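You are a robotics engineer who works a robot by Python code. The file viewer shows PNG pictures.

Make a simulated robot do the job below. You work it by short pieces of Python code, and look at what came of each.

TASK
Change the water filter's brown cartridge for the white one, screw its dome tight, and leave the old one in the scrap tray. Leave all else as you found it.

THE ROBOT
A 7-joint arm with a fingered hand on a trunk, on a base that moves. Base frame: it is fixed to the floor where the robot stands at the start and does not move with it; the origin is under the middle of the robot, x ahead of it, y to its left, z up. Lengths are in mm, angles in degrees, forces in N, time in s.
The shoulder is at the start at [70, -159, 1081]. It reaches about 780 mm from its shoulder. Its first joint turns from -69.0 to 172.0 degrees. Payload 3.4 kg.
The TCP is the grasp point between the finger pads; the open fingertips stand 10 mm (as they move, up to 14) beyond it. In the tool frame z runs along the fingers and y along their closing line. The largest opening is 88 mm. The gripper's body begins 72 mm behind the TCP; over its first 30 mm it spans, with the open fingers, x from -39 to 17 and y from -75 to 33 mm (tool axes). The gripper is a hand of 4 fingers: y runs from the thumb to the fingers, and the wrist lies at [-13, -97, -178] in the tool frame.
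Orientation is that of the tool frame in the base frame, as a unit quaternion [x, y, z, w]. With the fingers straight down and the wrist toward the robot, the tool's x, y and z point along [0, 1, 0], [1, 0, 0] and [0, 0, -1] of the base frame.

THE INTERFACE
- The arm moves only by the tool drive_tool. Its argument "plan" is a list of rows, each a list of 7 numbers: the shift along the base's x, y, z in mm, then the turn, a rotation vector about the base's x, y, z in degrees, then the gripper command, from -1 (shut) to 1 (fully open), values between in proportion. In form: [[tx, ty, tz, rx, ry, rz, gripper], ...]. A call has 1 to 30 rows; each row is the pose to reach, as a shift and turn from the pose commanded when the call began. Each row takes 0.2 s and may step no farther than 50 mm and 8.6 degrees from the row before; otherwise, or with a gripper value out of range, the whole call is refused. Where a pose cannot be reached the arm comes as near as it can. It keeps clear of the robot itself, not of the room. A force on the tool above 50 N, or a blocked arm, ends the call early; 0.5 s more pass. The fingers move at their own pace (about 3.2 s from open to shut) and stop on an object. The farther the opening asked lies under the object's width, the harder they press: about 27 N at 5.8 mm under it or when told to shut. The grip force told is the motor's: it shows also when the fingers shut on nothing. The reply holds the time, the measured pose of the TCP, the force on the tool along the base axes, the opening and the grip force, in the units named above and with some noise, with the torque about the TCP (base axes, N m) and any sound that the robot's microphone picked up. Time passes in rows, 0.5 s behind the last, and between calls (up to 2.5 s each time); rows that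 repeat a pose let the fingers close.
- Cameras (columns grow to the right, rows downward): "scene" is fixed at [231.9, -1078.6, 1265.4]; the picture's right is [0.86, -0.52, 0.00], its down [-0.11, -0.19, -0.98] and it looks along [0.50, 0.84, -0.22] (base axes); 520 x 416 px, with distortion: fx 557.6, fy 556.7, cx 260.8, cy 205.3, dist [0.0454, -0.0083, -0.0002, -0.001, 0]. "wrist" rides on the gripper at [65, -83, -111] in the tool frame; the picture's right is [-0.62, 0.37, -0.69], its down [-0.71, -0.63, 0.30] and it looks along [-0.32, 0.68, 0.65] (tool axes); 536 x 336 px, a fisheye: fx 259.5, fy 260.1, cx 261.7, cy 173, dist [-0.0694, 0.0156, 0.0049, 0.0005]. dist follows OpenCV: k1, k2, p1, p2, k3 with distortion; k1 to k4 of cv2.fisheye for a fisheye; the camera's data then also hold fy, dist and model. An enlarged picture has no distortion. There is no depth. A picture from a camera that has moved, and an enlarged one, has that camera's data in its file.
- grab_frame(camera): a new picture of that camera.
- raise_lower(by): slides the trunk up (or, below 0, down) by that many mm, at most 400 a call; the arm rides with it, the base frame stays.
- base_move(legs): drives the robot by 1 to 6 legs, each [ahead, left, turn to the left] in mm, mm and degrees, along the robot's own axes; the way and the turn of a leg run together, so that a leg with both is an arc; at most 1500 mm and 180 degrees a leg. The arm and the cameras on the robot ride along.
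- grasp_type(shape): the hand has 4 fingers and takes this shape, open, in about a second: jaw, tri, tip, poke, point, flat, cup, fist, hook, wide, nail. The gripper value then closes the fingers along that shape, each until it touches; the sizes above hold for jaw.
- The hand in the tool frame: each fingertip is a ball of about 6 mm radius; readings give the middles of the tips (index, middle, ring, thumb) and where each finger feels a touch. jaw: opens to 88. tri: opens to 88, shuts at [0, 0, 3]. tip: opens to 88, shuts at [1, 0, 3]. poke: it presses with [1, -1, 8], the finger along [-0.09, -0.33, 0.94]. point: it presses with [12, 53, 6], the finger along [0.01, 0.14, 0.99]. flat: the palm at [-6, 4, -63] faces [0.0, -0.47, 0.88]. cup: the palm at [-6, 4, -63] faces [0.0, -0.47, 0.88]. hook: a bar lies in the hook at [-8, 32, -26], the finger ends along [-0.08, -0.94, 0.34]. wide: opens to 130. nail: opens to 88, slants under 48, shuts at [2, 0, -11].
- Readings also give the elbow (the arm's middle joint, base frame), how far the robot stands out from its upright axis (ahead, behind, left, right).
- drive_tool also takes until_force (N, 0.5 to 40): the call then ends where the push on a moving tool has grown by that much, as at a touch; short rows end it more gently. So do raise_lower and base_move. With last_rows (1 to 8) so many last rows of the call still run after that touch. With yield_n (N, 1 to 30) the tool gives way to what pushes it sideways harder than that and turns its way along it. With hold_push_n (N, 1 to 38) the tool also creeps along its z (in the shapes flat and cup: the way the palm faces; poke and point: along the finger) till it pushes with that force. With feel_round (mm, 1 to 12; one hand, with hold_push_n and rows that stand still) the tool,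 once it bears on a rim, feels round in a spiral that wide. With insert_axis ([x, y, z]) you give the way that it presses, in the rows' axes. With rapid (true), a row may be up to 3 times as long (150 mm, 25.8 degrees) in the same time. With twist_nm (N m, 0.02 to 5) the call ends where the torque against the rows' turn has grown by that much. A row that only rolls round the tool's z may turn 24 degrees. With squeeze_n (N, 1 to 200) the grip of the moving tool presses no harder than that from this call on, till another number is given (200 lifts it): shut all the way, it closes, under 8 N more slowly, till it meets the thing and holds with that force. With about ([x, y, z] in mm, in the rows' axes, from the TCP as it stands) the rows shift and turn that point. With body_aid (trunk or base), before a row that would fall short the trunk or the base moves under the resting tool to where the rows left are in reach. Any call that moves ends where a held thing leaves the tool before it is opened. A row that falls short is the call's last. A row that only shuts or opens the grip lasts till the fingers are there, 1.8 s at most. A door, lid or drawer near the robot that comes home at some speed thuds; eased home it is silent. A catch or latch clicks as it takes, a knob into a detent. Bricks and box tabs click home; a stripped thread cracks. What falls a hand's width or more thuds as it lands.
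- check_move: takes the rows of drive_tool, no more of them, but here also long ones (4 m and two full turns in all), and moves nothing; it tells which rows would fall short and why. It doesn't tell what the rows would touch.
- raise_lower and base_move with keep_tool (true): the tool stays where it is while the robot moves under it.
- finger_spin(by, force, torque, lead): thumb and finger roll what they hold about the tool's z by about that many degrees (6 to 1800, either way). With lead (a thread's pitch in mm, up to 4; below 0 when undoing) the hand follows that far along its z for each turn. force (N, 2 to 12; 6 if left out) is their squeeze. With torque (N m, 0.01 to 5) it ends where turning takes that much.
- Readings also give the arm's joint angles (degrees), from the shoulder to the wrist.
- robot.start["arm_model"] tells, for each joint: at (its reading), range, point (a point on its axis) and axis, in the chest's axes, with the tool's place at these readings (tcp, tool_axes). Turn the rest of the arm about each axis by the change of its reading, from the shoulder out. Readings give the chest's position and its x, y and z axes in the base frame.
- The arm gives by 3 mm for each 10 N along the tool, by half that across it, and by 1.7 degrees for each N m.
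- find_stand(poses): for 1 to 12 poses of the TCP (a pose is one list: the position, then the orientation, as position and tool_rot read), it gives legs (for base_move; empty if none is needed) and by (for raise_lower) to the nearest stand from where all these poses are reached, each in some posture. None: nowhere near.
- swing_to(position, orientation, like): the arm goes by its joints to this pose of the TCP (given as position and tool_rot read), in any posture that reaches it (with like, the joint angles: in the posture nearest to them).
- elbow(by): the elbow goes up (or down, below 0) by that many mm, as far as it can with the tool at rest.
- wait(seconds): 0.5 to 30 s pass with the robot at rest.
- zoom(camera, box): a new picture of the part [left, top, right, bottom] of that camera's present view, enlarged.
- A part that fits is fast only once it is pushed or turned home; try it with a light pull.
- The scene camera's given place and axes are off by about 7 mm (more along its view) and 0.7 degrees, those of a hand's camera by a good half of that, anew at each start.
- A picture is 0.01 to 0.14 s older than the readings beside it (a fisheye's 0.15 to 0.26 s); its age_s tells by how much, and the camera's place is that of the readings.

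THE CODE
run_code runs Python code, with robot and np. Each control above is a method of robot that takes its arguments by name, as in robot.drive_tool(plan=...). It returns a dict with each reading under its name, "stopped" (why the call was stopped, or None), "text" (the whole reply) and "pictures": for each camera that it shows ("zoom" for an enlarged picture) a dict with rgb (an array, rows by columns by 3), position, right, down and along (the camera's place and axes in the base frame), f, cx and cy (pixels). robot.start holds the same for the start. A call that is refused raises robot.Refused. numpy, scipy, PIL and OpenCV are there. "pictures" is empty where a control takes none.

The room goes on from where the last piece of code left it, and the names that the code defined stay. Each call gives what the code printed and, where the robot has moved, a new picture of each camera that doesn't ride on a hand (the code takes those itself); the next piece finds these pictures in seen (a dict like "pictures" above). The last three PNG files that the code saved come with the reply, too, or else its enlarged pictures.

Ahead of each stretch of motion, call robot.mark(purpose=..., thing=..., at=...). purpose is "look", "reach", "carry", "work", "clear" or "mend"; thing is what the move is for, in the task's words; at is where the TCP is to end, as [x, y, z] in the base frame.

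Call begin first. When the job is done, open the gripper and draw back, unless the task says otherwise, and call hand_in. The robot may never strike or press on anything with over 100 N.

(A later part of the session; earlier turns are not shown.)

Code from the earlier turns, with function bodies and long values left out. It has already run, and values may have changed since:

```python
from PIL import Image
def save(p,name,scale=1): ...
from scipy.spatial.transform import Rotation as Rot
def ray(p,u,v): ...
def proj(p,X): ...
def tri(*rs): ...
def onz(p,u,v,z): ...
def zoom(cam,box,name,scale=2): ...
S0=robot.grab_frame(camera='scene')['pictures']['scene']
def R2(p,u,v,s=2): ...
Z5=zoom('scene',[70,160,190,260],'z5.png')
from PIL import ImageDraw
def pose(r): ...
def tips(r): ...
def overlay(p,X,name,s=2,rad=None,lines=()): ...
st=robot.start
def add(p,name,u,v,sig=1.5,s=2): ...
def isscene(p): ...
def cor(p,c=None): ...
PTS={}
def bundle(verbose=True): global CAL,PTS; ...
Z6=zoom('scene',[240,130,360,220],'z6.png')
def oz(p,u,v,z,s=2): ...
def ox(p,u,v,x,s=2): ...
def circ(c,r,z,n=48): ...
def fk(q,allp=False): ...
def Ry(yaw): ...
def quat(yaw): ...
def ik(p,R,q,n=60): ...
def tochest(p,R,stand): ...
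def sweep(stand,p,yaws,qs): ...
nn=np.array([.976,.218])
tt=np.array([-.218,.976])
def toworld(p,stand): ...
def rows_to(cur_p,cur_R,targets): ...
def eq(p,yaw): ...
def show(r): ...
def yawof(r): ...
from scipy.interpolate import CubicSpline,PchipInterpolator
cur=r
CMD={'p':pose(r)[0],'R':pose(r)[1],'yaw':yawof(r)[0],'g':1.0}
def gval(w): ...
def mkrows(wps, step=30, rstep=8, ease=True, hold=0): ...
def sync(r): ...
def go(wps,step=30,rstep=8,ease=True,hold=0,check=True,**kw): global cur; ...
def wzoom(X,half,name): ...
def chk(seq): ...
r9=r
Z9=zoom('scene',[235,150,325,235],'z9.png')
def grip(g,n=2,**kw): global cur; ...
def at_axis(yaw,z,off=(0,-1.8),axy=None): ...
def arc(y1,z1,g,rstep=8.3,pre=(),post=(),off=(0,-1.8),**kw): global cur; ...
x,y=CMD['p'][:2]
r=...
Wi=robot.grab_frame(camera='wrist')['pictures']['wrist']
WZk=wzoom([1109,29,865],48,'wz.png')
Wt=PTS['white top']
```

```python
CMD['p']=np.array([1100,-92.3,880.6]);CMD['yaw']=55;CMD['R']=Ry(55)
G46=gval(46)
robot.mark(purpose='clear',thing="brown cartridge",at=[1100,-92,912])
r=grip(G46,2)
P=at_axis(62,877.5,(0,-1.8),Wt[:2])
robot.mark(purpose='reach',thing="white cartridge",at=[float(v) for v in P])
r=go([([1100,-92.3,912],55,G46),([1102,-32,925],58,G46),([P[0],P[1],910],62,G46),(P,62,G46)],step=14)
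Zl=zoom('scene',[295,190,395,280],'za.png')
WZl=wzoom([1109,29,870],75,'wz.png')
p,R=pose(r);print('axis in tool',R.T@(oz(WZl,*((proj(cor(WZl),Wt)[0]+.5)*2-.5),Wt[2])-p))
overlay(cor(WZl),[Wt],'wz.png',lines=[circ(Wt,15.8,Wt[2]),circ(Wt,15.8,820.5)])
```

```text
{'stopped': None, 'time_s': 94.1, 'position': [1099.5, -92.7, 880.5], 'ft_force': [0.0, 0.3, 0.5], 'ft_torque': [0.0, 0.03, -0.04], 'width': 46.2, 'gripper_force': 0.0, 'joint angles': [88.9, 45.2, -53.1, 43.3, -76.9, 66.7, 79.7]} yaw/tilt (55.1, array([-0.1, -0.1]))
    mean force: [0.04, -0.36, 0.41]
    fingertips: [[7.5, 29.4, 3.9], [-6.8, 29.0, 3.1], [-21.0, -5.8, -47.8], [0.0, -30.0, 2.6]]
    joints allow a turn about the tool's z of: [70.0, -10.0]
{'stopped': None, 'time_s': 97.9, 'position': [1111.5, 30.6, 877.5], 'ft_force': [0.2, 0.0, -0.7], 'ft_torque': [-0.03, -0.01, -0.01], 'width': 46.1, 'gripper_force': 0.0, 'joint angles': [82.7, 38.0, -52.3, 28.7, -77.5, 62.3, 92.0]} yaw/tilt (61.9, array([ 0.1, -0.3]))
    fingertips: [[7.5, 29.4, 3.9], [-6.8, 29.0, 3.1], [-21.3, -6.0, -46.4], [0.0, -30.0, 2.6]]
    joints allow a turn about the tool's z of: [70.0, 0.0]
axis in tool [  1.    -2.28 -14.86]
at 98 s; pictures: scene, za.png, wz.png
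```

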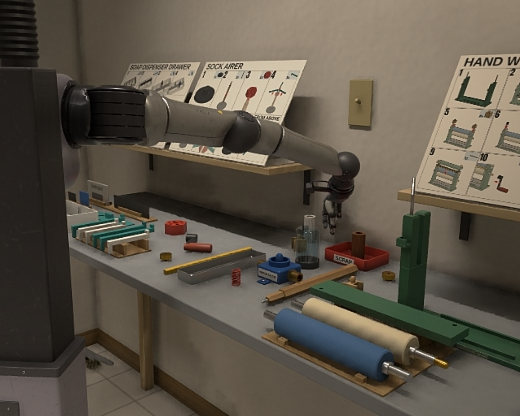

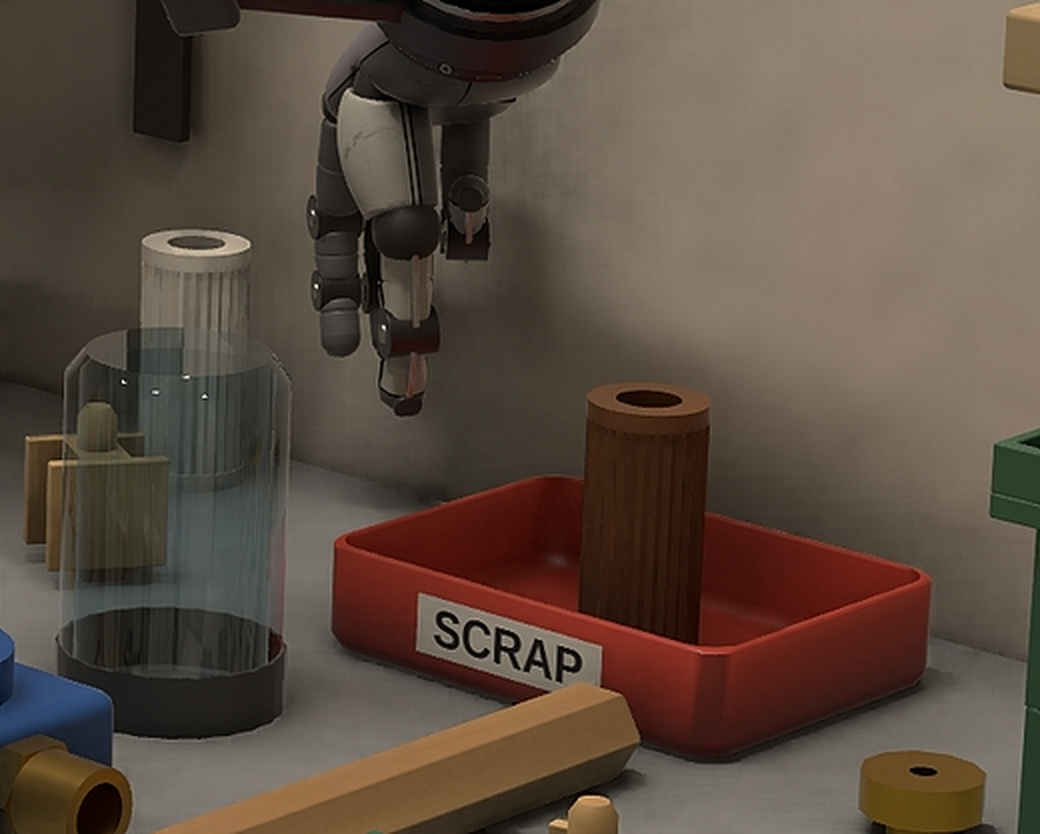

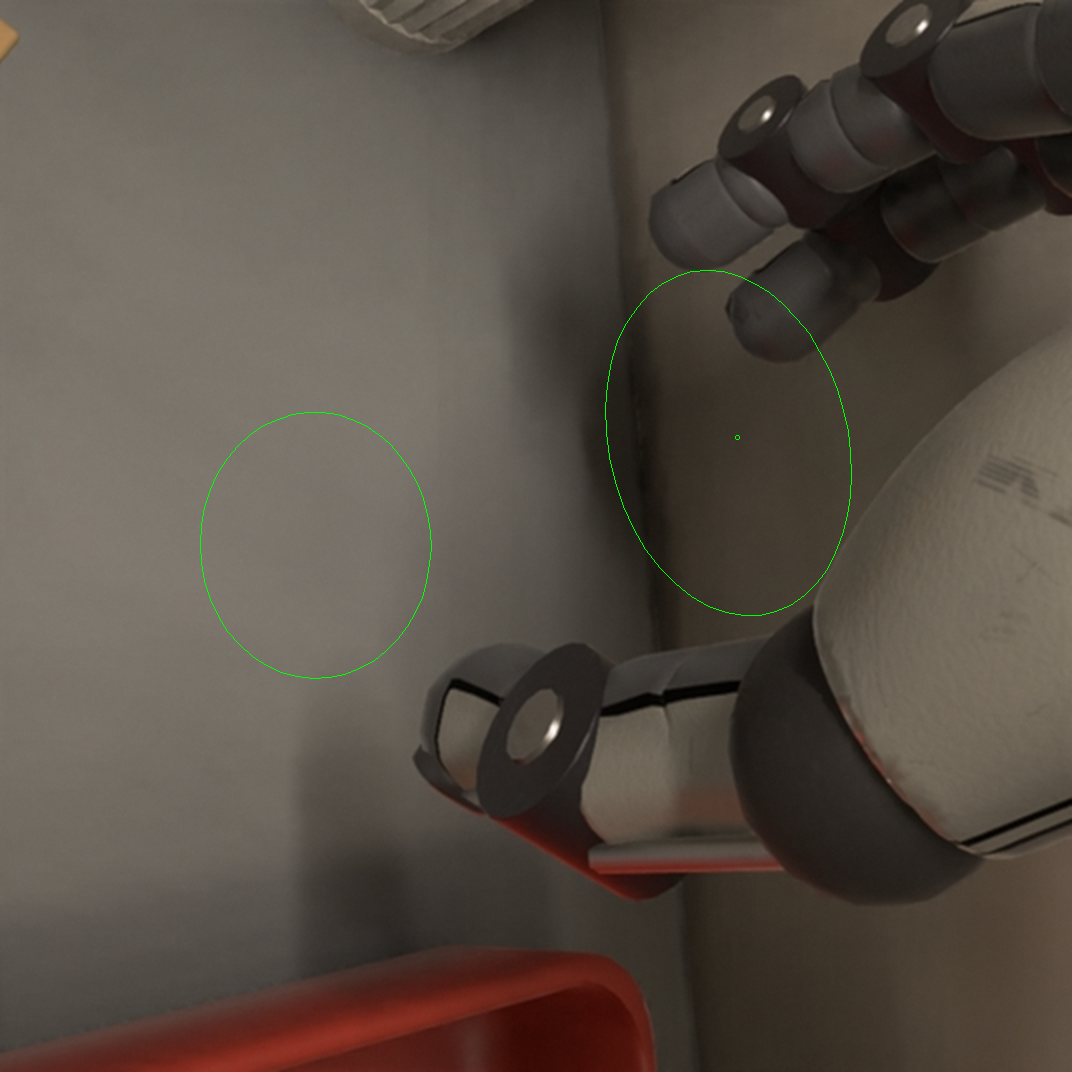

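```python
print(cur['text'])
Wm=robot.grab_frame(camera='wrist')['pictures']['wrist'];save(Wm,'w.png',2)
g=oz(Zl,196,243,892.4);print(g)
WZm=wzoom([g[0],g[1],865],55,'wz.png')
Zm=zoom('scene',[225,120,385,280],'za.png')
```

```text
time_s: 97.9
position: [1111.5, 30.6, 877.5]
tool_rot: [0.243, 0.97, -0.002, 0.001]
ft_force: [0.2, 0.0, -0.7]
ft_torque: [-0.03, -0.01, -0.01]
width: 46.1
gripper_force: 0.0
shape: tri
fingertips: [[7.5, 29.4, 3.9], [-6.8, 29.0, 3.1], [-21.3, -6.0, -46.4], [0.0, -30.0, 2.6]]
joint angles: [82.7, 38.0, -52.3, 28.7, -77.5, 62.3, 92.0]
elbow: [795.9, -40.0, 1147.8]
joints allow a turn about the tool's z of: [70.0, 0.0]
trunk travel left (down, up): [-814.0, 26.0]
robot x, y, heading: [356.8, -55.8, 54.2]
stands out: [571.0, 238.0, 265.0, 633.0]
chest position: [356.6, -59.1, 1191.7]
chest axes: [[0.5823, 0.813, -0.0007], [-0.813, 0.5823, 0.0019], [0.002, -0.0006, 1.0]]
[1104.33  111.13  892.4 ]
at 98 s; pictures: w.png, wz.png, za.png
```

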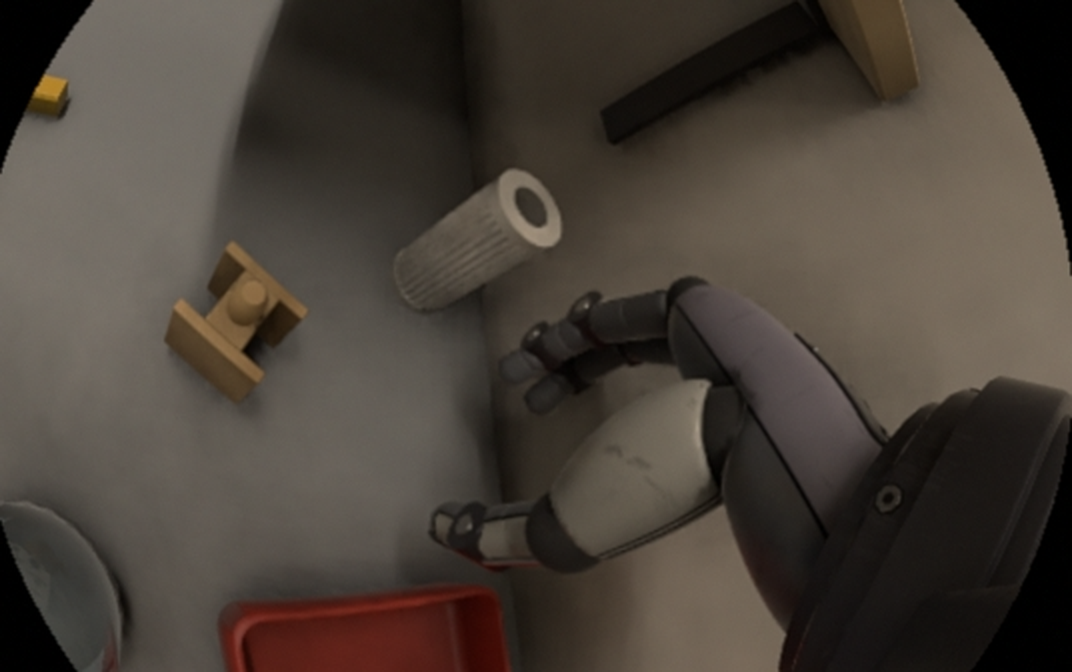

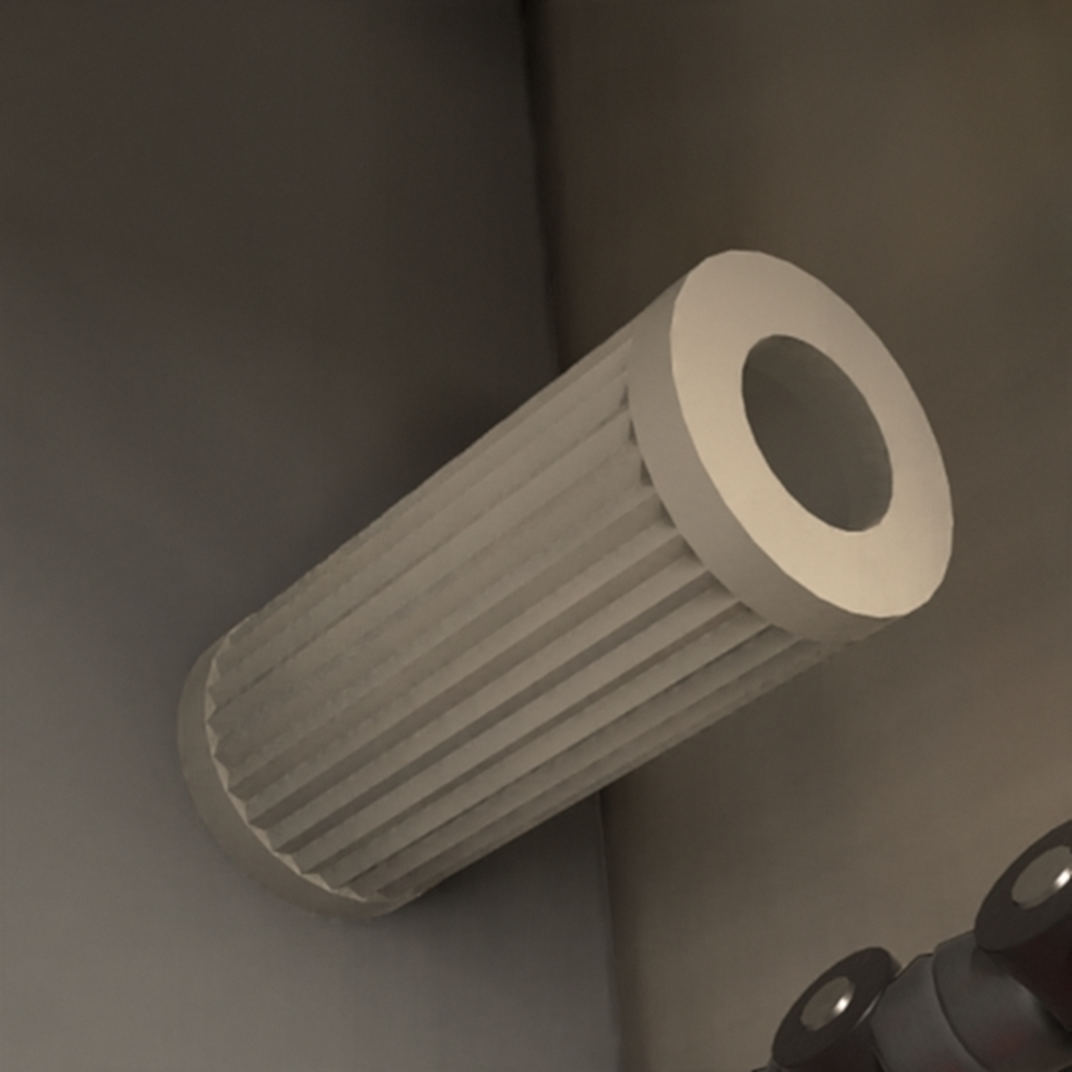

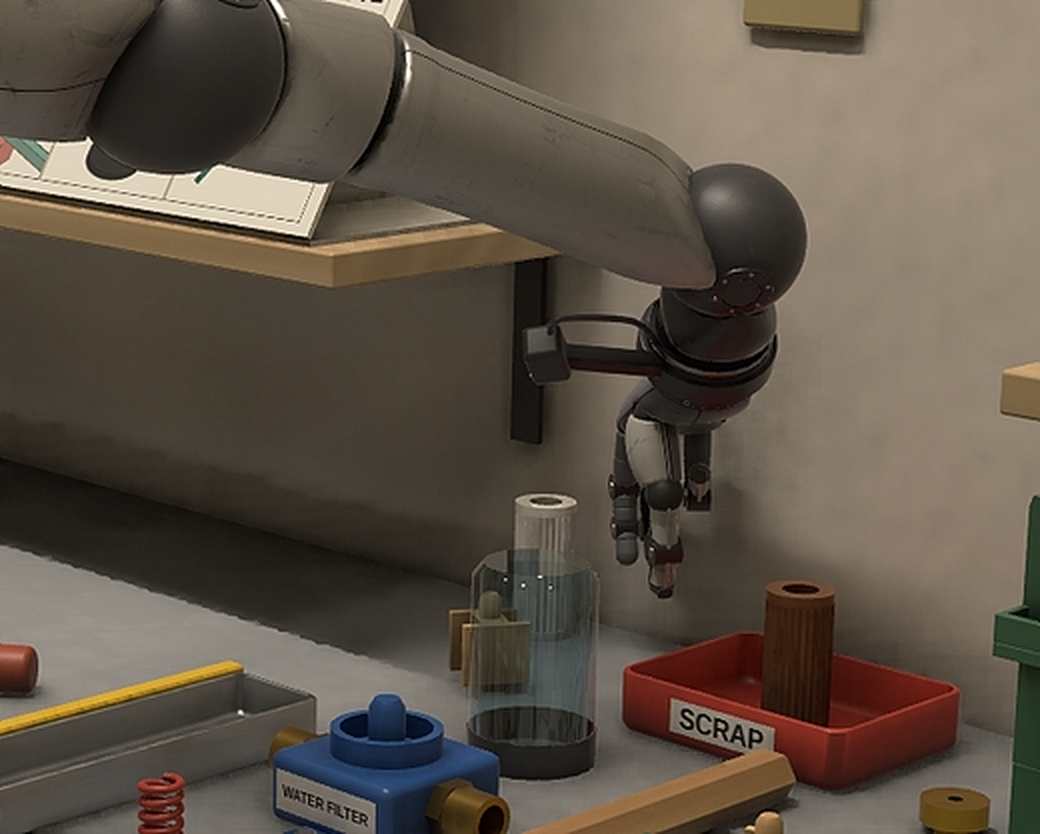

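```python
add(WZm,'white2',817,433,3);add(Zl,'white2',196,243,1.5)
WZn=zoom('wrist',[285,0,470,100],'wz.png')
add(Wm,'lshelf bb',884,100,1.5);add(Z6,'lshelf bb',703,352,3)
add(Wm,'lshelf bt',918,85,1.5);add(Z6,'lshelf bt',703,298,3)
add(Wm,'lbr',611,143,1.5);add(Z6,'lbr',594,679,3)
bundle(False)
def nt(p): return np.array([p[:2]@nn,p[:2]@tt,p[2]])
for k in('white2','lshelf bb','lshelf bt','lbr','peg'): print(k,PTS[k],nt(PTS[k]))
print(oz(WZm,817,433,892.4))
c=oz(Z6,250,364,PTS['lshelf bt'][2]);print('front corner',c,nt(c))
c=oz(Z6,215,338,PTS['lshelf bt'][2]+3);print('poster corner',c,nt(c))
print('wall',[nt(oz(WZm,u,v,820.5)) for u,v in[(525,10),(560,365),(622,1060)]],[nt(oz(WZl,u,v,820.5)) for u,v in[(605,10),(695,1060)]])
print('block',[nt(oz(Wm,u,v,856)) for u,v in[(232,243),(307,313),(262,378),(181,299)]])
```

```text
white2 [1108.38  115.51  890.97] [1106.96 -128.88  890.97]
lshelf bb [1142.15  118.69 1022.95] [1140.61 -133.14 1022.95]
lshelf bt [1144.5   121.42 1039.13] [1143.5  -131.   1039.13]
lbr [1138.79  165.38  908.53] [1147.51  -86.85  908.53]
peg [1027.92   51.2   869.51] [1014.41 -174.12  869.51]
[1107.13  113.69  892.4 ]
front corner [ 950.4    78.81 1039.13] [ 944.77 -130.27 1039.13]
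poster corner [ 956.31  107.67 1042.13] [ 956.83 -103.39 1042.13]
wall [array([1144.78,  -12.74,  820.5 ]), array([1144.53,  -66.5 ,  820.5 ]), array([1143.16, -156.1 ,  820.5 ])] [array([1144.68, -131.35,  820.5 ]), array([1141.52, -282.02,  820.5 ])]
block [array([1009.98, -152.61,  856.  ]), array([1037.49, -170.7 ,  856.  ]), array([1023.41, -192.72,  856.  ]), array([ 996.23, -173.42,  856.  ])]
at 98 s; pictures: wz.png
```

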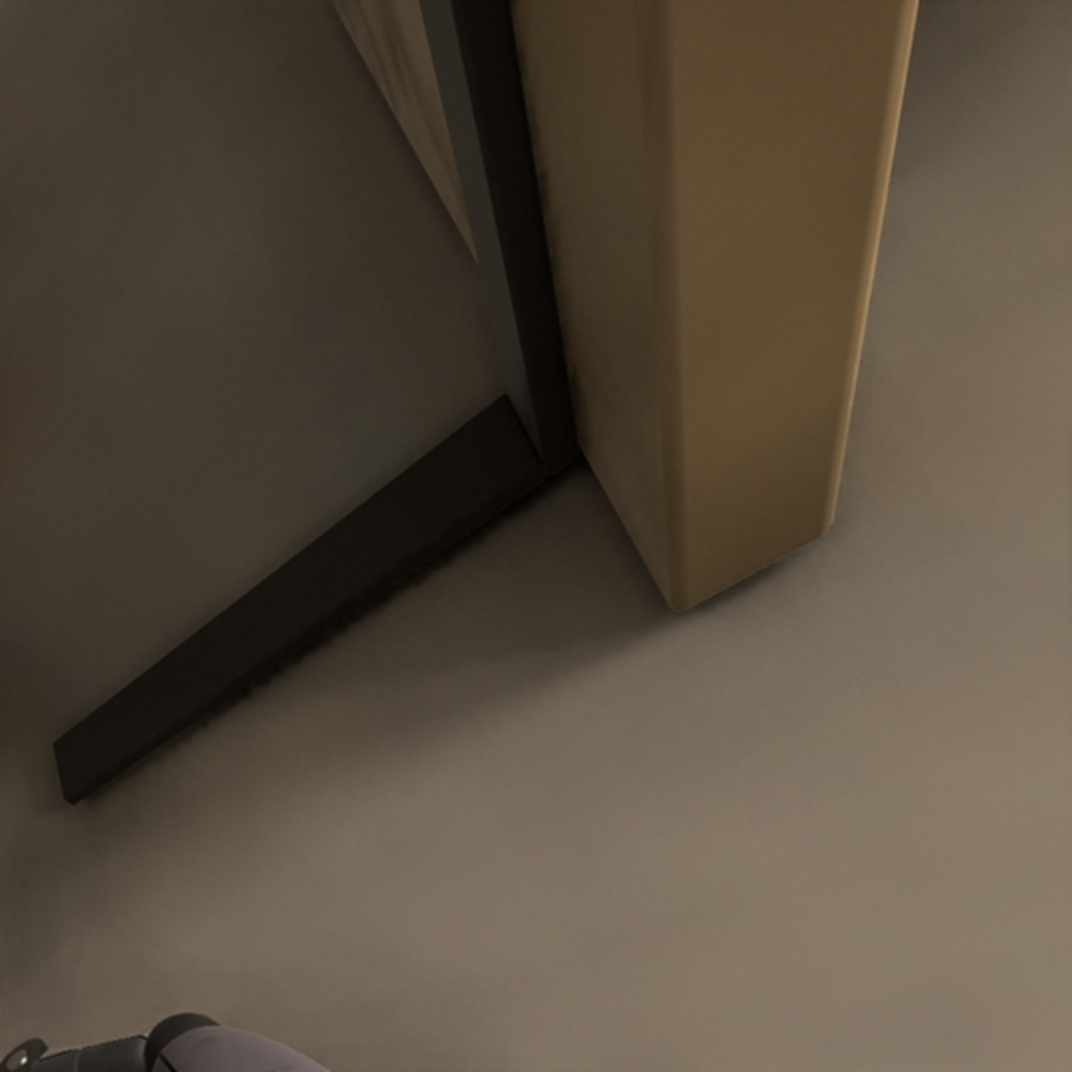

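```python
ps,Rs=pose(st)
def intool(p,u,v,xt,ps=ps,Rs=Rs):
    o,d=R2(cor(p),u,v);o=Rs.T@(o-ps);d=Rs.T@d;return o+d*(xt-o[0])/d[0]
print([intool(Z5,u,v,-13) for u,v in[(428,62),(412,10),(82,170),(72,120),(410,122),(560,185),(690,280)]])
print([intool(S0,u,v,-13) for u,v in[(237,325),(205,285),(178,262),(127,268),(127,218)]])
a7=np.array([0,.6025,.798]);WR=np.array([-12.6,-97,-178.])
def ring(c,ax,r,n=24):
    ax=ax/np.linalg.norm(ax);e1=np.cross(ax,[.3,.5,.1]);e1/=np.linalg.norm(e1);e2=np.cross(ax,e1)
    a=np.linspace(0,2*np.pi,n);return c+r*(np.outer(np.cos(a),e1)+np.outer(np.sin(a),e2))
rings=[ring(WR+a7*s,a7,r) for s,r in[(35,31),(52,31),(62,35),(80,34)]]
SP=[(WR,37),([70,-92,-116],22),([55,-88,-135],8),([30,-72,-120],12),([0,-30,2.6],7),([0,-33,-14],9),([0,-31,-42],11),([0,-28,-60],15),
 ([7.5,29.4,3],7),([-7,29,3],7),([9,37,-10],9),([-7,37,-10],9),([11,38,-32],9),([-7,43,-32],9),([12,18,-62],9),([-6,23,-64],9),([-22,22,-65],9),([-23,20,-27],9),([-23,0,-28],9),([-21,-6,-46],7),
 ([-15,-10,-80],19),([3,-10,-80],19),([-12,-32,-97],26)]
SC=np.array([s[0] for s in SP],float);SR=np.array([s[1] for s in SP],float)
def drawhand(pic,p,R,name):
    q=cor(pic);overlay(q,[],name,lines=[p+L@R.T for L in rings])
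    im=Image.open(name);d=ImageDraw.Draw(im)
    for c,r_ in zip(p+SC@R.T,SR):
        u,v=(proj(q,c)[0]+.5)*2-.5;rr=r_*q['f']*2/((c-q['position'])@q['along']);d.ellipse([u-rr,v-rr,u+rr,v+rr],outline=(255,255,0))
    im.save(name)
drawhand(Zm,*pose(cur),'za.png');drawhand(S0,ps,Rs,'zb.png');drawhand(Z9,*pose(r9),'zc.png')
```

```text
[array([ -13.  ,  -21.33, -122.15]), array([ -13.  ,  -23.86, -132.  ]), array([ -13.  ,  -84.75, -107.33]), array([ -13.  ,  -85.93, -116.47]), array([ -13.  ,  -25.21, -111.23]), array([-13.  ,   2.78, -96.95]), array([-13.  ,  27.69, -76.21])]
[array([ -13.  ,  -22.13, -130.05]), array([ -13.  ,  -44.71, -161.76]), array([ -13.  ,  -63.43, -179.56]), array([ -13.  ,  -99.51, -176.54]), array([ -13.  ,  -97.02, -211.95])]
at 98 s; pictures: za.png, zb.png, zc.png
```

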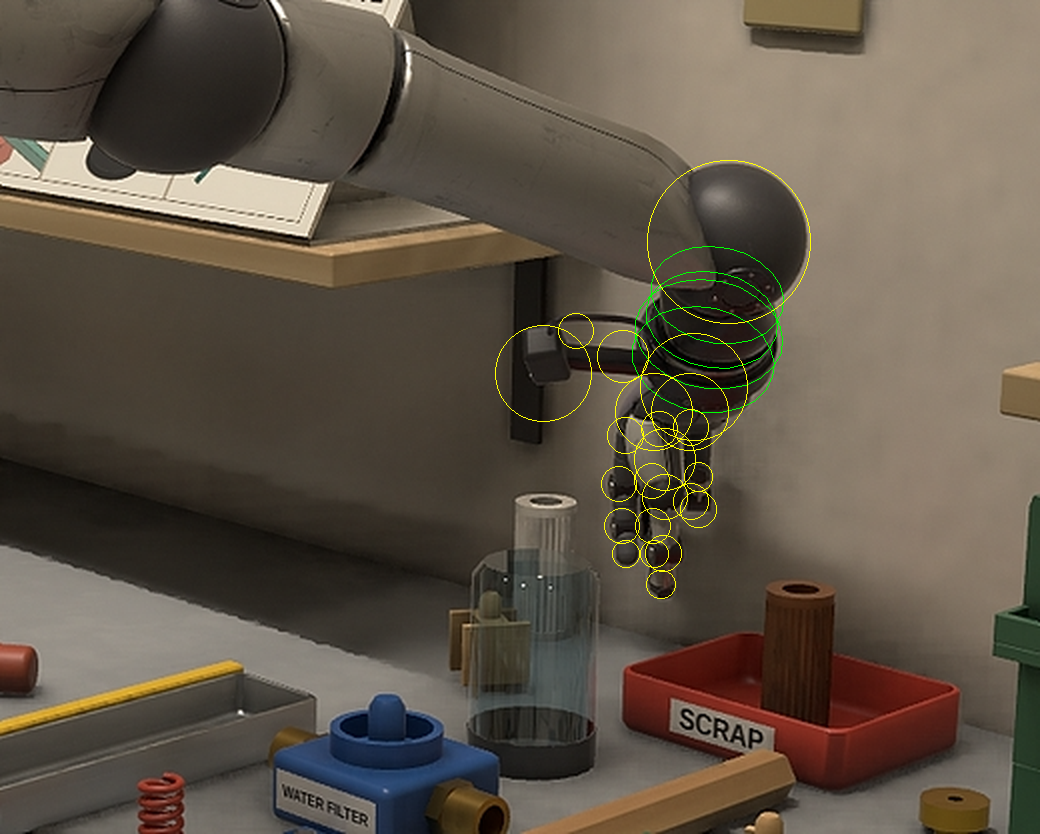

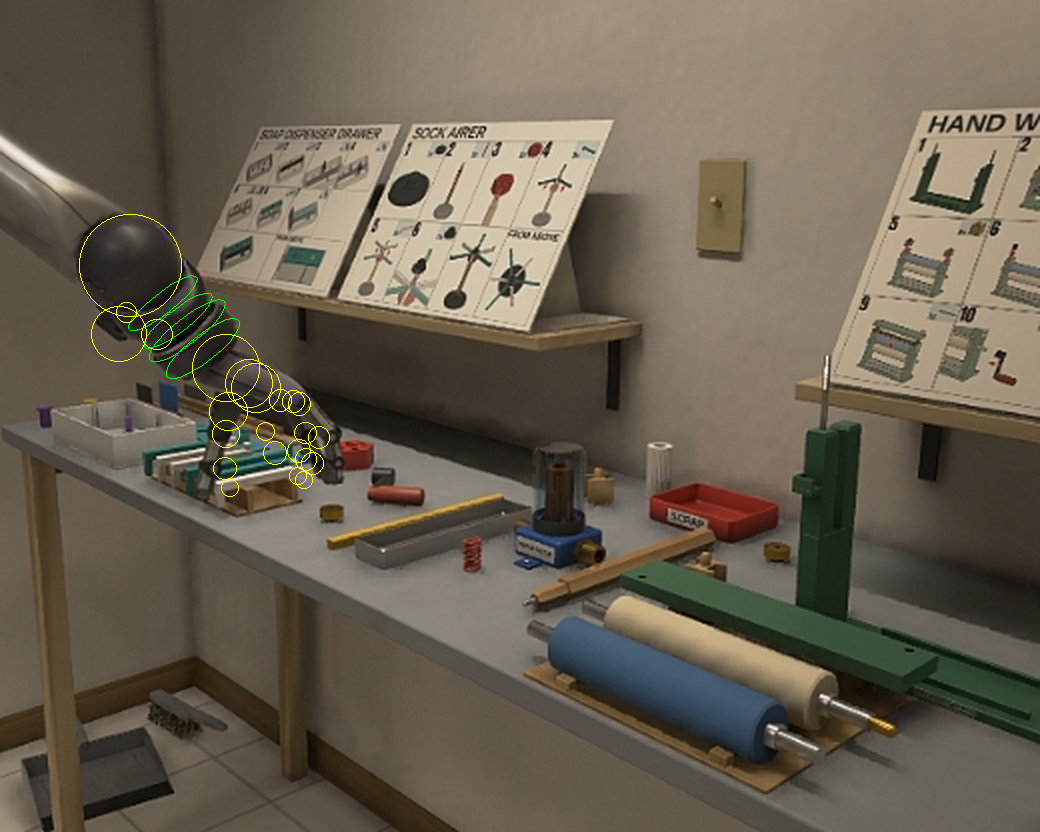

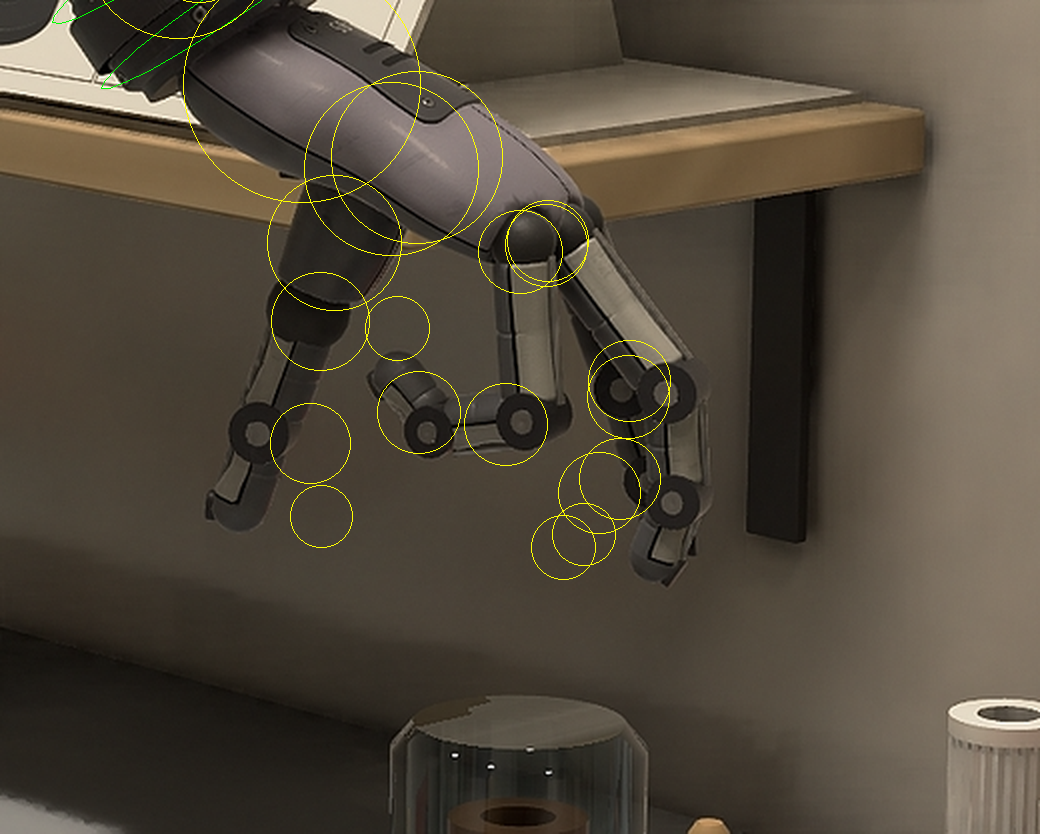

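```python
W2c=np.array([1107.3,114.0])
def RL(yaw,lean): return Ry(yaw)@Rot.from_euler('y',-lean,degrees=True).as_matrix()
CC=np.array([0,-1.8,2.8])
HP=np.vstack([SC]+rings);HR=np.r_[SR,np.zeros(len(HP)-len(SR))]
M=np.array([[nn[0],nn[1],0],[tt[0],tt[1],0],[0,0,1]])
def dbox(X,lo,hi):
    d=np.maximum(np.array(lo)-X,X-np.array(hi));return np.linalg.norm(np.maximum(d,0),axis=1)+np.minimum(d.max(1),0)
def dcyl(X,c,r,top):
    d=np.c_[np.linalg.norm(X[:,:2]-c,axis=1)-r,X[:,2]-top];return np.linalg.norm(np.maximum(d,0),axis=1)+np.minimum(d.max(1),0)
def clear(p,R,q=None):
    X=p+HP@R.T;rr=HR
    if q is not None:
        _,_,Pj,_=fk(q,True);E=toworld(Pj[3],STAND);Wp=toworld(Pj[5],STAND)
        s=np.linspace(0,1,12)[:,None];X=np.vstack([X,E+(Wp-E)*s]);rr=np.r_[HR,45-8*s[:,0]]
    N=X@M.T
    d={'wall':1142.5-N[:,0],'brk':dbox(N,[1137,-88,905],[1150,-66,1022]),'shelf':dbox(N,[943,-133,1021],[1150,500,1041]),'poster':dbox(N,[955,-105,1040],[1150,500,1280]),
       'dome':dcyl(X,np.array([981.3,-48.6]),30,915),'block':dcyl(X,PTS['peg'][:2],24,870),'white':dcyl(X,W2c,16,892.4),'brown':dcyl(X,np.array([1099,-94]),16,896)}
    return {k:round(float((v-rr).min()),1) for k,v in d.items()}
STAND=(356.4,-59.2,54.4,1191)
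qc=np.array(cur['joint angles'])
def chkR(seq):
    rows=[list(np.array(p)-CMD['p'])+list(np.degrees(Rot.from_matrix(R@CMD['R'].T).as_rotvec()))+[0] for p,R in seq]
    return robot.check_move(plan=rows)['text'].split('\n')[0].split('; with body')[0][:150]
for yw in(80,88,95,102):
    for al in(15,20,25,30):
        R=RL(yw,al);p=np.r_[W2c,875]-R@CC
        q,e=ik(*tochest(p,R,STAND),qc)
        c=clear(p,R,q);c2=clear(p+[0,0,28],R)
        print(yw,al,q[3].round(),{k:c[k] for k in('wall','brk','shelf','dome','white')},'up:',c2['shelf'],c2['brk'],chkR([(p,R)]))
```

```text
80 15 35.0 {'wall': 6.2, 'brk': 7.3, 'shelf': 11.8, 'dome': 61.9, 'white': 5.2} up: 0.9 6.4 every row is in reach
80 20 45.0 {'wall': 9.0, 'brk': 10.1, 'shelf': 7.3, 'dome': 56.6, 'white': 5.2} up: -0.5 7.2 every row is in reach
80 25 53.0 {'wall': 11.9, 'brk': 12.9, 'shelf': 5.2, 'dome': 52.1, 'white': 5.2} up: -4.5 8.0 every row is in reach
80 30 58.0 {'wall': 12.4, 'brk': 14.6, 'shelf': 5.6, 'dome': 48.7, 'white': 5.2} up: -6.4 8.9 every row is in reach
88 15 20.0 {'wall': 8.4, 'brk': 13.3, 'shelf': 14.5, 'dome': 53.4, 'white': 5.2} up: 3.3 10.1 every row is in reach
88 20 38.0 {'wall': 11.4, 'brk': 16.3, 'shelf': 14.5, 'dome': 45.6, 'white': 5.2} up: 2.8 11.2 every row is in reach
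88 25 47.0 {'wall': 14.4, 'brk': 17.3, 'shelf': 13.1, 'dome': 38.5, 'white': 5.2} up: 3.1 12.3 every row is in reach
88 30 54.0 {'wall': 16.2, 'brk': 18.2, 'shelf': 12.2, 'dome': 32.4, 'white': 5.2} up: 0.9 13.4 every row is in reach
95 15 5.0 {'wall': 10.7, 'brk': 17.5, 'shelf': 16.9, 'dome': 49.4, 'white': 5.2} up: 5.2 14.2 would fall short: row 1 (row 1: the arm is stretched; short by 34.0 mm and 14.0 degrees; the last pose is in reach with the trunk moved by -50.0 mm
95 20 27.0 {'wall': 13.7, 'brk': 19.0, 'shelf': 17.3, 'dome': 39.8, 'white': 5.2} up: 5.3 15.4 every row is in reach
95 25 40.0 {'wall': 16.9, 'brk': 20.7, 'shelf': 18.2, 'dome': 30.5, 'white': 5.2} up: 6.1 16.7 every row is in reach
95 30 49.0 {'wall': 19.7, 'brk': 22.0, 'shelf': 19.7, 'dome': 21.9, 'white': 5.2} up: 7.6 17.6 every row is in reach
102 15 2.0 {'wall': 13.2, 'brk': 17.4, 'shelf': 19.4, 'dome': 48.8, 'white': 5.2} up: 6.9 17.4 would fall short: row 1 (row 1: the arm is stretched; short by 57.0 mm and 29.0 degrees; no clear posture reaches the last pose from here; it does wit
102 20 19.0 {'wall': 16.3, 'brk': 19.4, 'shelf': 20.5, 'dome': 37.9, 'white': 5.2} up: 7.7 19.4 would fall short: row 1 (row 1: the arm is stretched; short by 21.0 mm and 11.0 degrees; the last pose is in reach with the trunk moved by -50.0 mm
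102 25 30.0 {'wall': 19.4, 'brk': 21.7, 'shelf': 21.9, 'dome': 27.0, 'white': 5.2} up: 9.1 20.2 every row is in reach
102 30 41.0 {'wall': 22.7, 'brk': 24.2, 'shelf': 24.2, 'dome': 16.5, 'white': 5.2} up: 11.1 20.4 every row is in reach
at 98 s; pictures: scene
```

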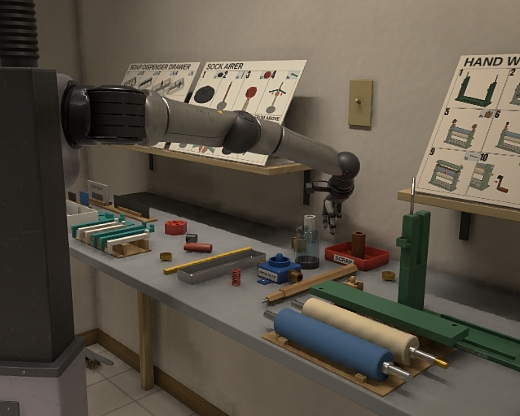

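```python
CMD['lean']=0
def mk2(wps,step=20,rstep=7,ease=True):
    K=np.array([list(CMD['p'])+[CMD['yaw'],CMD['lean']]]+[list(w[0])+[w[1],w[2]] for w in wps],float)
    def dist(X): return np.maximum(np.linalg.norm(np.diff(X[:,:3],axis=0),axis=1)/step,np.linalg.norm(np.diff(X[:,3:],axis=0),axis=1)/rstep)+1e-9
    s=np.r_[0,np.cumsum(dist(K))];f=PchipInterpolator(s,K);ss=np.linspace(0,s[-1],2000);c=np.r_[0,np.cumsum(dist(f(ss)))]
    n=max(1,int(np.ceil(c[-1]-1e-3)));wts=np.r_[.5,np.ones(n-1),.5] if ease and n>1 else np.ones(n)
    rows=[];poses=[]
    for x in np.interp(np.cumsum(wts)/wts.sum()*c[-1],c,ss):
        k=f(x);g=wps[min(len(wps)-1,max(0,np.searchsorted(s,x-1e-6)-1))][3];R=RL(k[3],k[4])
        rows.append([float(v) for v in list(k[:3]-CMD['p'])+list(np.degrees(Rot.from_matrix(R@CMD['R'].T).as_rotvec()))+[g]]);poses.append((k[:3],R))
    return rows,poses
def go2(wps,step=20,rstep=7,ease=True,hold=0,**kw):
    global cur
    rows,_=mk2(wps,step,rstep,ease);rows+=[rows[-1]]*hold
    t=robot.check_move(plan=rows)['text']
    if 'every row' not in t: raise RuntimeError(t)
    r=robot.drive_tool(plan=rows,**kw);cur=r;w_=wps[-1]
    CMD.update(p=np.array(w_[0],float),yaw=w_[1],lean=w_[2],R=RL(w_[1],w_[2]),g=w_[3])
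    if r['stopped'] or 'hold_push_n' in kw: CMD['p']=pose(r)[0]
    show(r);return r
def dry(wps,step=20,rstep=7):
    rows,poses=mk2(wps,step,rstep);q=np.array(cur['joint angles'])
    for p,R in poses:
        q,e=ik(*tochest(p,R,STAND),q,16);print(p.round(),q.round(),clear(p,R,q))
    print(robot.check_move(plan=rows)['text'].split('\n')[0])
RG=RL(93,22);PG=np.r_[W2c,875]-RG@CC-[0.7,0,0];ex=Ry(93)[:,0]
G50=gval(50)
PRE=PG+36*ex+[0,0,8]
wpa=[([1080,62,888],80,12,G50),(PRE,93,22,G50)]
dry(wpa+[(PG,93,22,G50)],14,6)
```

```text
[1106.   33.  879.] [ 85.  36. -52.  34. -77.  63.  86.] {'wall': 15.4, 'brk': 81.8, 'shelf': 82.2, 'poster': 109.3, 'dome': 56.8, 'block': 48.4, 'white': 18.7, 'brown': 73.1}
[1097.   40.  883.] [ 89.  32. -53.  43. -76.  63.  77.] {'wall': 25.6, 'brk': 75.6, 'shelf': 72.8, 'poster': 97.0, 'dome': 56.1, 'block': 40.8, 'white': 11.7, 'brown': 79.4}
[1089.   48.  886.] [ 92.  28. -53.  49. -76.  63.  68.] {'wall': 33.6, 'brk': 69.0, 'shelf': 63.4, 'poster': 86.9, 'dome': 54.8, 'block': 33.4, 'white': 8.2, 'brown': 87.5}
[1082.   57.  888.] [ 94.  26. -53.  54. -75.  63.  61.] {'wall': 40.3, 'brk': 63.9, 'shelf': 54.8, 'poster': 78.3, 'dome': 52.1, 'block': 26.7, 'white': 2.1, 'brown': 97.3}
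[1078.   69.  888.] [ 95.  24. -53.  57. -73.  63.  54.] {'wall': 44.6, 'brk': 59.3, 'shelf': 44.8, 'poster': 70.6, 'dome': 47.9, 'block': 21.6, 'white': 0.2, 'brown': 108.8}
[1075.   81.  888.] [ 95.  22. -52.  58. -72.  62.  49.] {'wall': 47.0, 'brk': 55.9, 'shelf': 34.1, 'poster': 61.9, 'dome': 44.7, 'block': 19.3, 'white': 0.1, 'brown': 120.9}
[1073.   94.  887.] [ 95.  20. -51.  59. -71.  62.  45.] {'wall': 48.7, 'brk': 52.0, 'shelf': 22.6, 'poster': 54.0, 'dome': 42.6, 'block': 19.9, 'white': 4.9, 'brown': 133.1}
[1070.  106.  887.] [ 95.  19. -51.  60. -70.  61.  41.] {'wall': 50.0, 'brk': 49.8, 'shelf': 11.7, 'poster': 45.3, 'dome': 41.6, 'block': 23.5, 'white': 13.9, 'brown': 143.1}
[1074.  115.  884.] [ 94.  20. -50.  57. -70.  61.  41.] {'wall': 45.7, 'brk': 42.8, 'shelf': 8.2, 'poster': 41.4, 'dome': 40.3, 'block': 30.2, 'white': 17.5, 'brown': 146.5}
[1087.  115.  881.] [ 91.  22. -50.  50. -71.  60.  45.] {'wall': 33.4, 'brk': 32.2, 'shelf': 11.4, 'poster': 43.6, 'dome': 38.1, 'block': 37.2, 'white': 10.7, 'brown': 137.6}
[1099.  116.  879.] [ 88.  25. -50.  42. -72.  60.  49.] {'wall': 21.1, 'brk': 23.2, 'shelf': 15.0, 'poster': 47.8, 'dome': 37.2, 'block': 46.1, 'white': 5.7, 'brown': 128.8}
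[1105.  116.  878.] [ 86.  27. -50.  37. -72.  59.  52.] {'wall': 15.0, 'brk': 19.8, 'shelf': 16.8, 'poster': 50.1, 'dome': 37.4, 'block': 51.0, 'white': 5.2, 'brown': 124.5}
every row is in reach
at 98 s; pictures: scene
```

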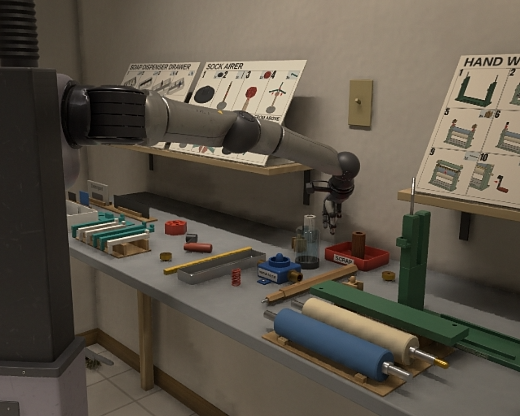

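```python
YG,LG=97,23
RG=RL(YG,LG);PG=np.r_[W2c,875]-RG@CC-[0.7,0,0];ex=Ry(YG)[:,0]
PRE=PG+32*ex+[0,0,4]
wpa=[([1080,46,886],82,12,G50),([1069,78,887],97,19,G50),(PRE,YG+1,LG-2,G50)]
dry(wpa+[(PG,YG,LG,G50)],14,7)
print(PRE,PG,clear(PRE,RL(YG+1,LG-2)))
```

```text
[1105.   31.  879.] [ 86.  35. -52.  36. -77.  63.  84.] {'wall': 17.4, 'brk': 84.2, 'shelf': 83.6, 'poster': 109.4, 'dome': 55.9, 'block': 49.1, 'white': 20.6, 'brown': 70.9}
[1095.   34.  882.] [ 90.  31. -53.  45. -76.  64.  73.] {'wall': 29.9, 'brk': 80.7, 'shelf': 76.3, 'poster': 99.2, 'dome': 54.1, 'block': 40.7, 'white': 17.5, 'brown': 74.2}
[1086.   40.  885.] [ 92.  29. -53.  51. -75.  65.  63.] {'wall': 39.5, 'brk': 77.2, 'shelf': 69.2, 'poster': 91.9, 'dome': 51.3, 'block': 31.6, 'white': 15.1, 'brown': 80.0}
[1079.   47.  886.] [ 94.  27. -53.  55. -74.  66.  54.] {'wall': 47.5, 'brk': 75.8, 'shelf': 63.3, 'poster': 86.8, 'dome': 47.3, 'block': 25.9, 'white': 11.8, 'brown': 87.0}
[1074.   56.  887.] [ 94.  26. -53.  56. -74.  67.  47.] {'wall': 53.5, 'brk': 74.7, 'shelf': 57.0, 'poster': 82.2, 'dome': 43.1, 'block': 24.4, 'white': 11.0, 'brown': 96.1}
[1070.   69.  887.] [ 94.  25. -52.  56. -74.  68.  41.] {'wall': 57.9, 'brk': 71.9, 'shelf': 46.8, 'poster': 76.3, 'dome': 38.9, 'block': 20.2, 'white': 12.7, 'brown': 108.5}
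[1069.   83.  887.] [ 94.  24. -51.  56. -73.  68.  39.] {'wall': 57.4, 'brk': 65.3, 'shelf': 36.4, 'poster': 68.0, 'dome': 36.0, 'block': 19.2, 'white': 11.3, 'brown': 121.9}
[1070.   97.  885.] [ 94.  23. -51.  55. -73.  66.  40.] {'wall': 54.0, 'brk': 56.8, 'shelf': 25.1, 'poster': 57.7, 'dome': 34.0, 'block': 21.7, 'white': 12.8, 'brown': 129.6}
[1073.  110.  882.] [ 93.  22. -50.  53. -73.  65.  41.] {'wall': 49.2, 'brk': 47.2, 'shelf': 14.6, 'poster': 48.5, 'dome': 33.8, 'block': 28.1, 'white': 16.3, 'brown': 133.1}
[1085.  115.  879.] [ 90.  24. -50.  47. -72.  63.  43.] {'wall': 37.1, 'brk': 35.2, 'shelf': 15.0, 'poster': 48.8, 'dome': 31.7, 'block': 36.4, 'white': 11.0, 'brown': 126.9}
[1098.  116.  878.] [ 87.  27. -49.  39. -73.  62.  47.] {'wall': 23.7, 'brk': 24.6, 'shelf': 17.3, 'poster': 51.2, 'dome': 32.0, 'block': 47.0, 'white': 5.4, 'brown': 119.2}
[1105.  116.  878.] [ 85.  29. -49.  34. -73.  61.  50.] {'wall': 17.0, 'brk': 20.5, 'shelf': 18.7, 'poster': 52.5, 'dome': 32.7, 'block': 52.6, 'white': 5.1, 'brown': 115.5}
every row is in reach
[1073.53  111.75  881.58] [1105.29  115.65  877.58] {'wall': 48.0, 'brk': 45.6, 'shelf': 13.9, 'poster': 47.7, 'dome': 33.4, 'block': 28.9, 'white': 15.4, 'brown': 133.0}
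at 98 s; pictures: scene
```

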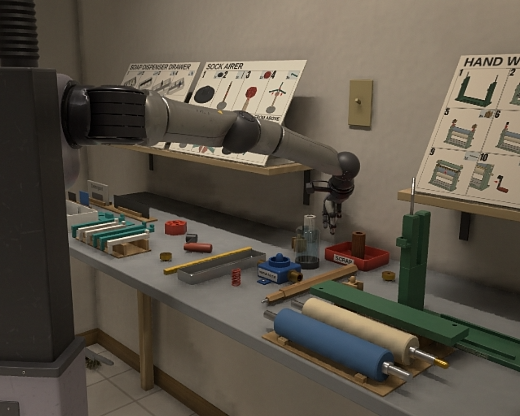

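```python
robot.mark(purpose='reach',thing="white cartridge",at=[float(v) for v in PG])
r=go2(wpa,14,7)
print(r['elbow'],clear(*pose(r),np.array(r['joint angles'])))
Zo=zoom('scene',[275,190,365,270],'za.png')
WZo=wzoom(np.r_[W2c,870],75,'wz.png')
overlay(cor(WZo),[np.r_[W2c,892.4]],'wz.png',lines=[circ(W2c,15.8,892.4),circ(W2c,15.8,820.5)])
```

```text
{'stopped': None, 'time_s': 100.7, 'position': [1073.9, 111.0, 882.1], 'ft_force': [-0.4, -0.1, 0.5], 'ft_torque': [0.03, 0.0, 0.0], 'width': 50.3, 'gripper_force': 0.0, 'joint angles': [92.3, 22.2, -51.0, 52.1, -72.1, 65.1, 41.2]} yaw/tilt (98.0, array([20.3,  2.8]))
    fingertips: [[7.7, 29.9, 4.7], [-6.9, 30.3, 2.5], [-21.3, -6.0, -46.4], [0.4, -30.9, 3.0]]
    joints allow a turn about the tool's z of: [180.0, -20.0]
[772.1, 37.6, 1180.2] {'wall': 47.8, 'brk': 45.6, 'shelf': 14.1, 'poster': 47.9, 'dome': 33.9, 'block': 29.2, 'white': 15.8, 'brown': 132.6}
at 101 s; pictures: scene, za.png, wz.png
```

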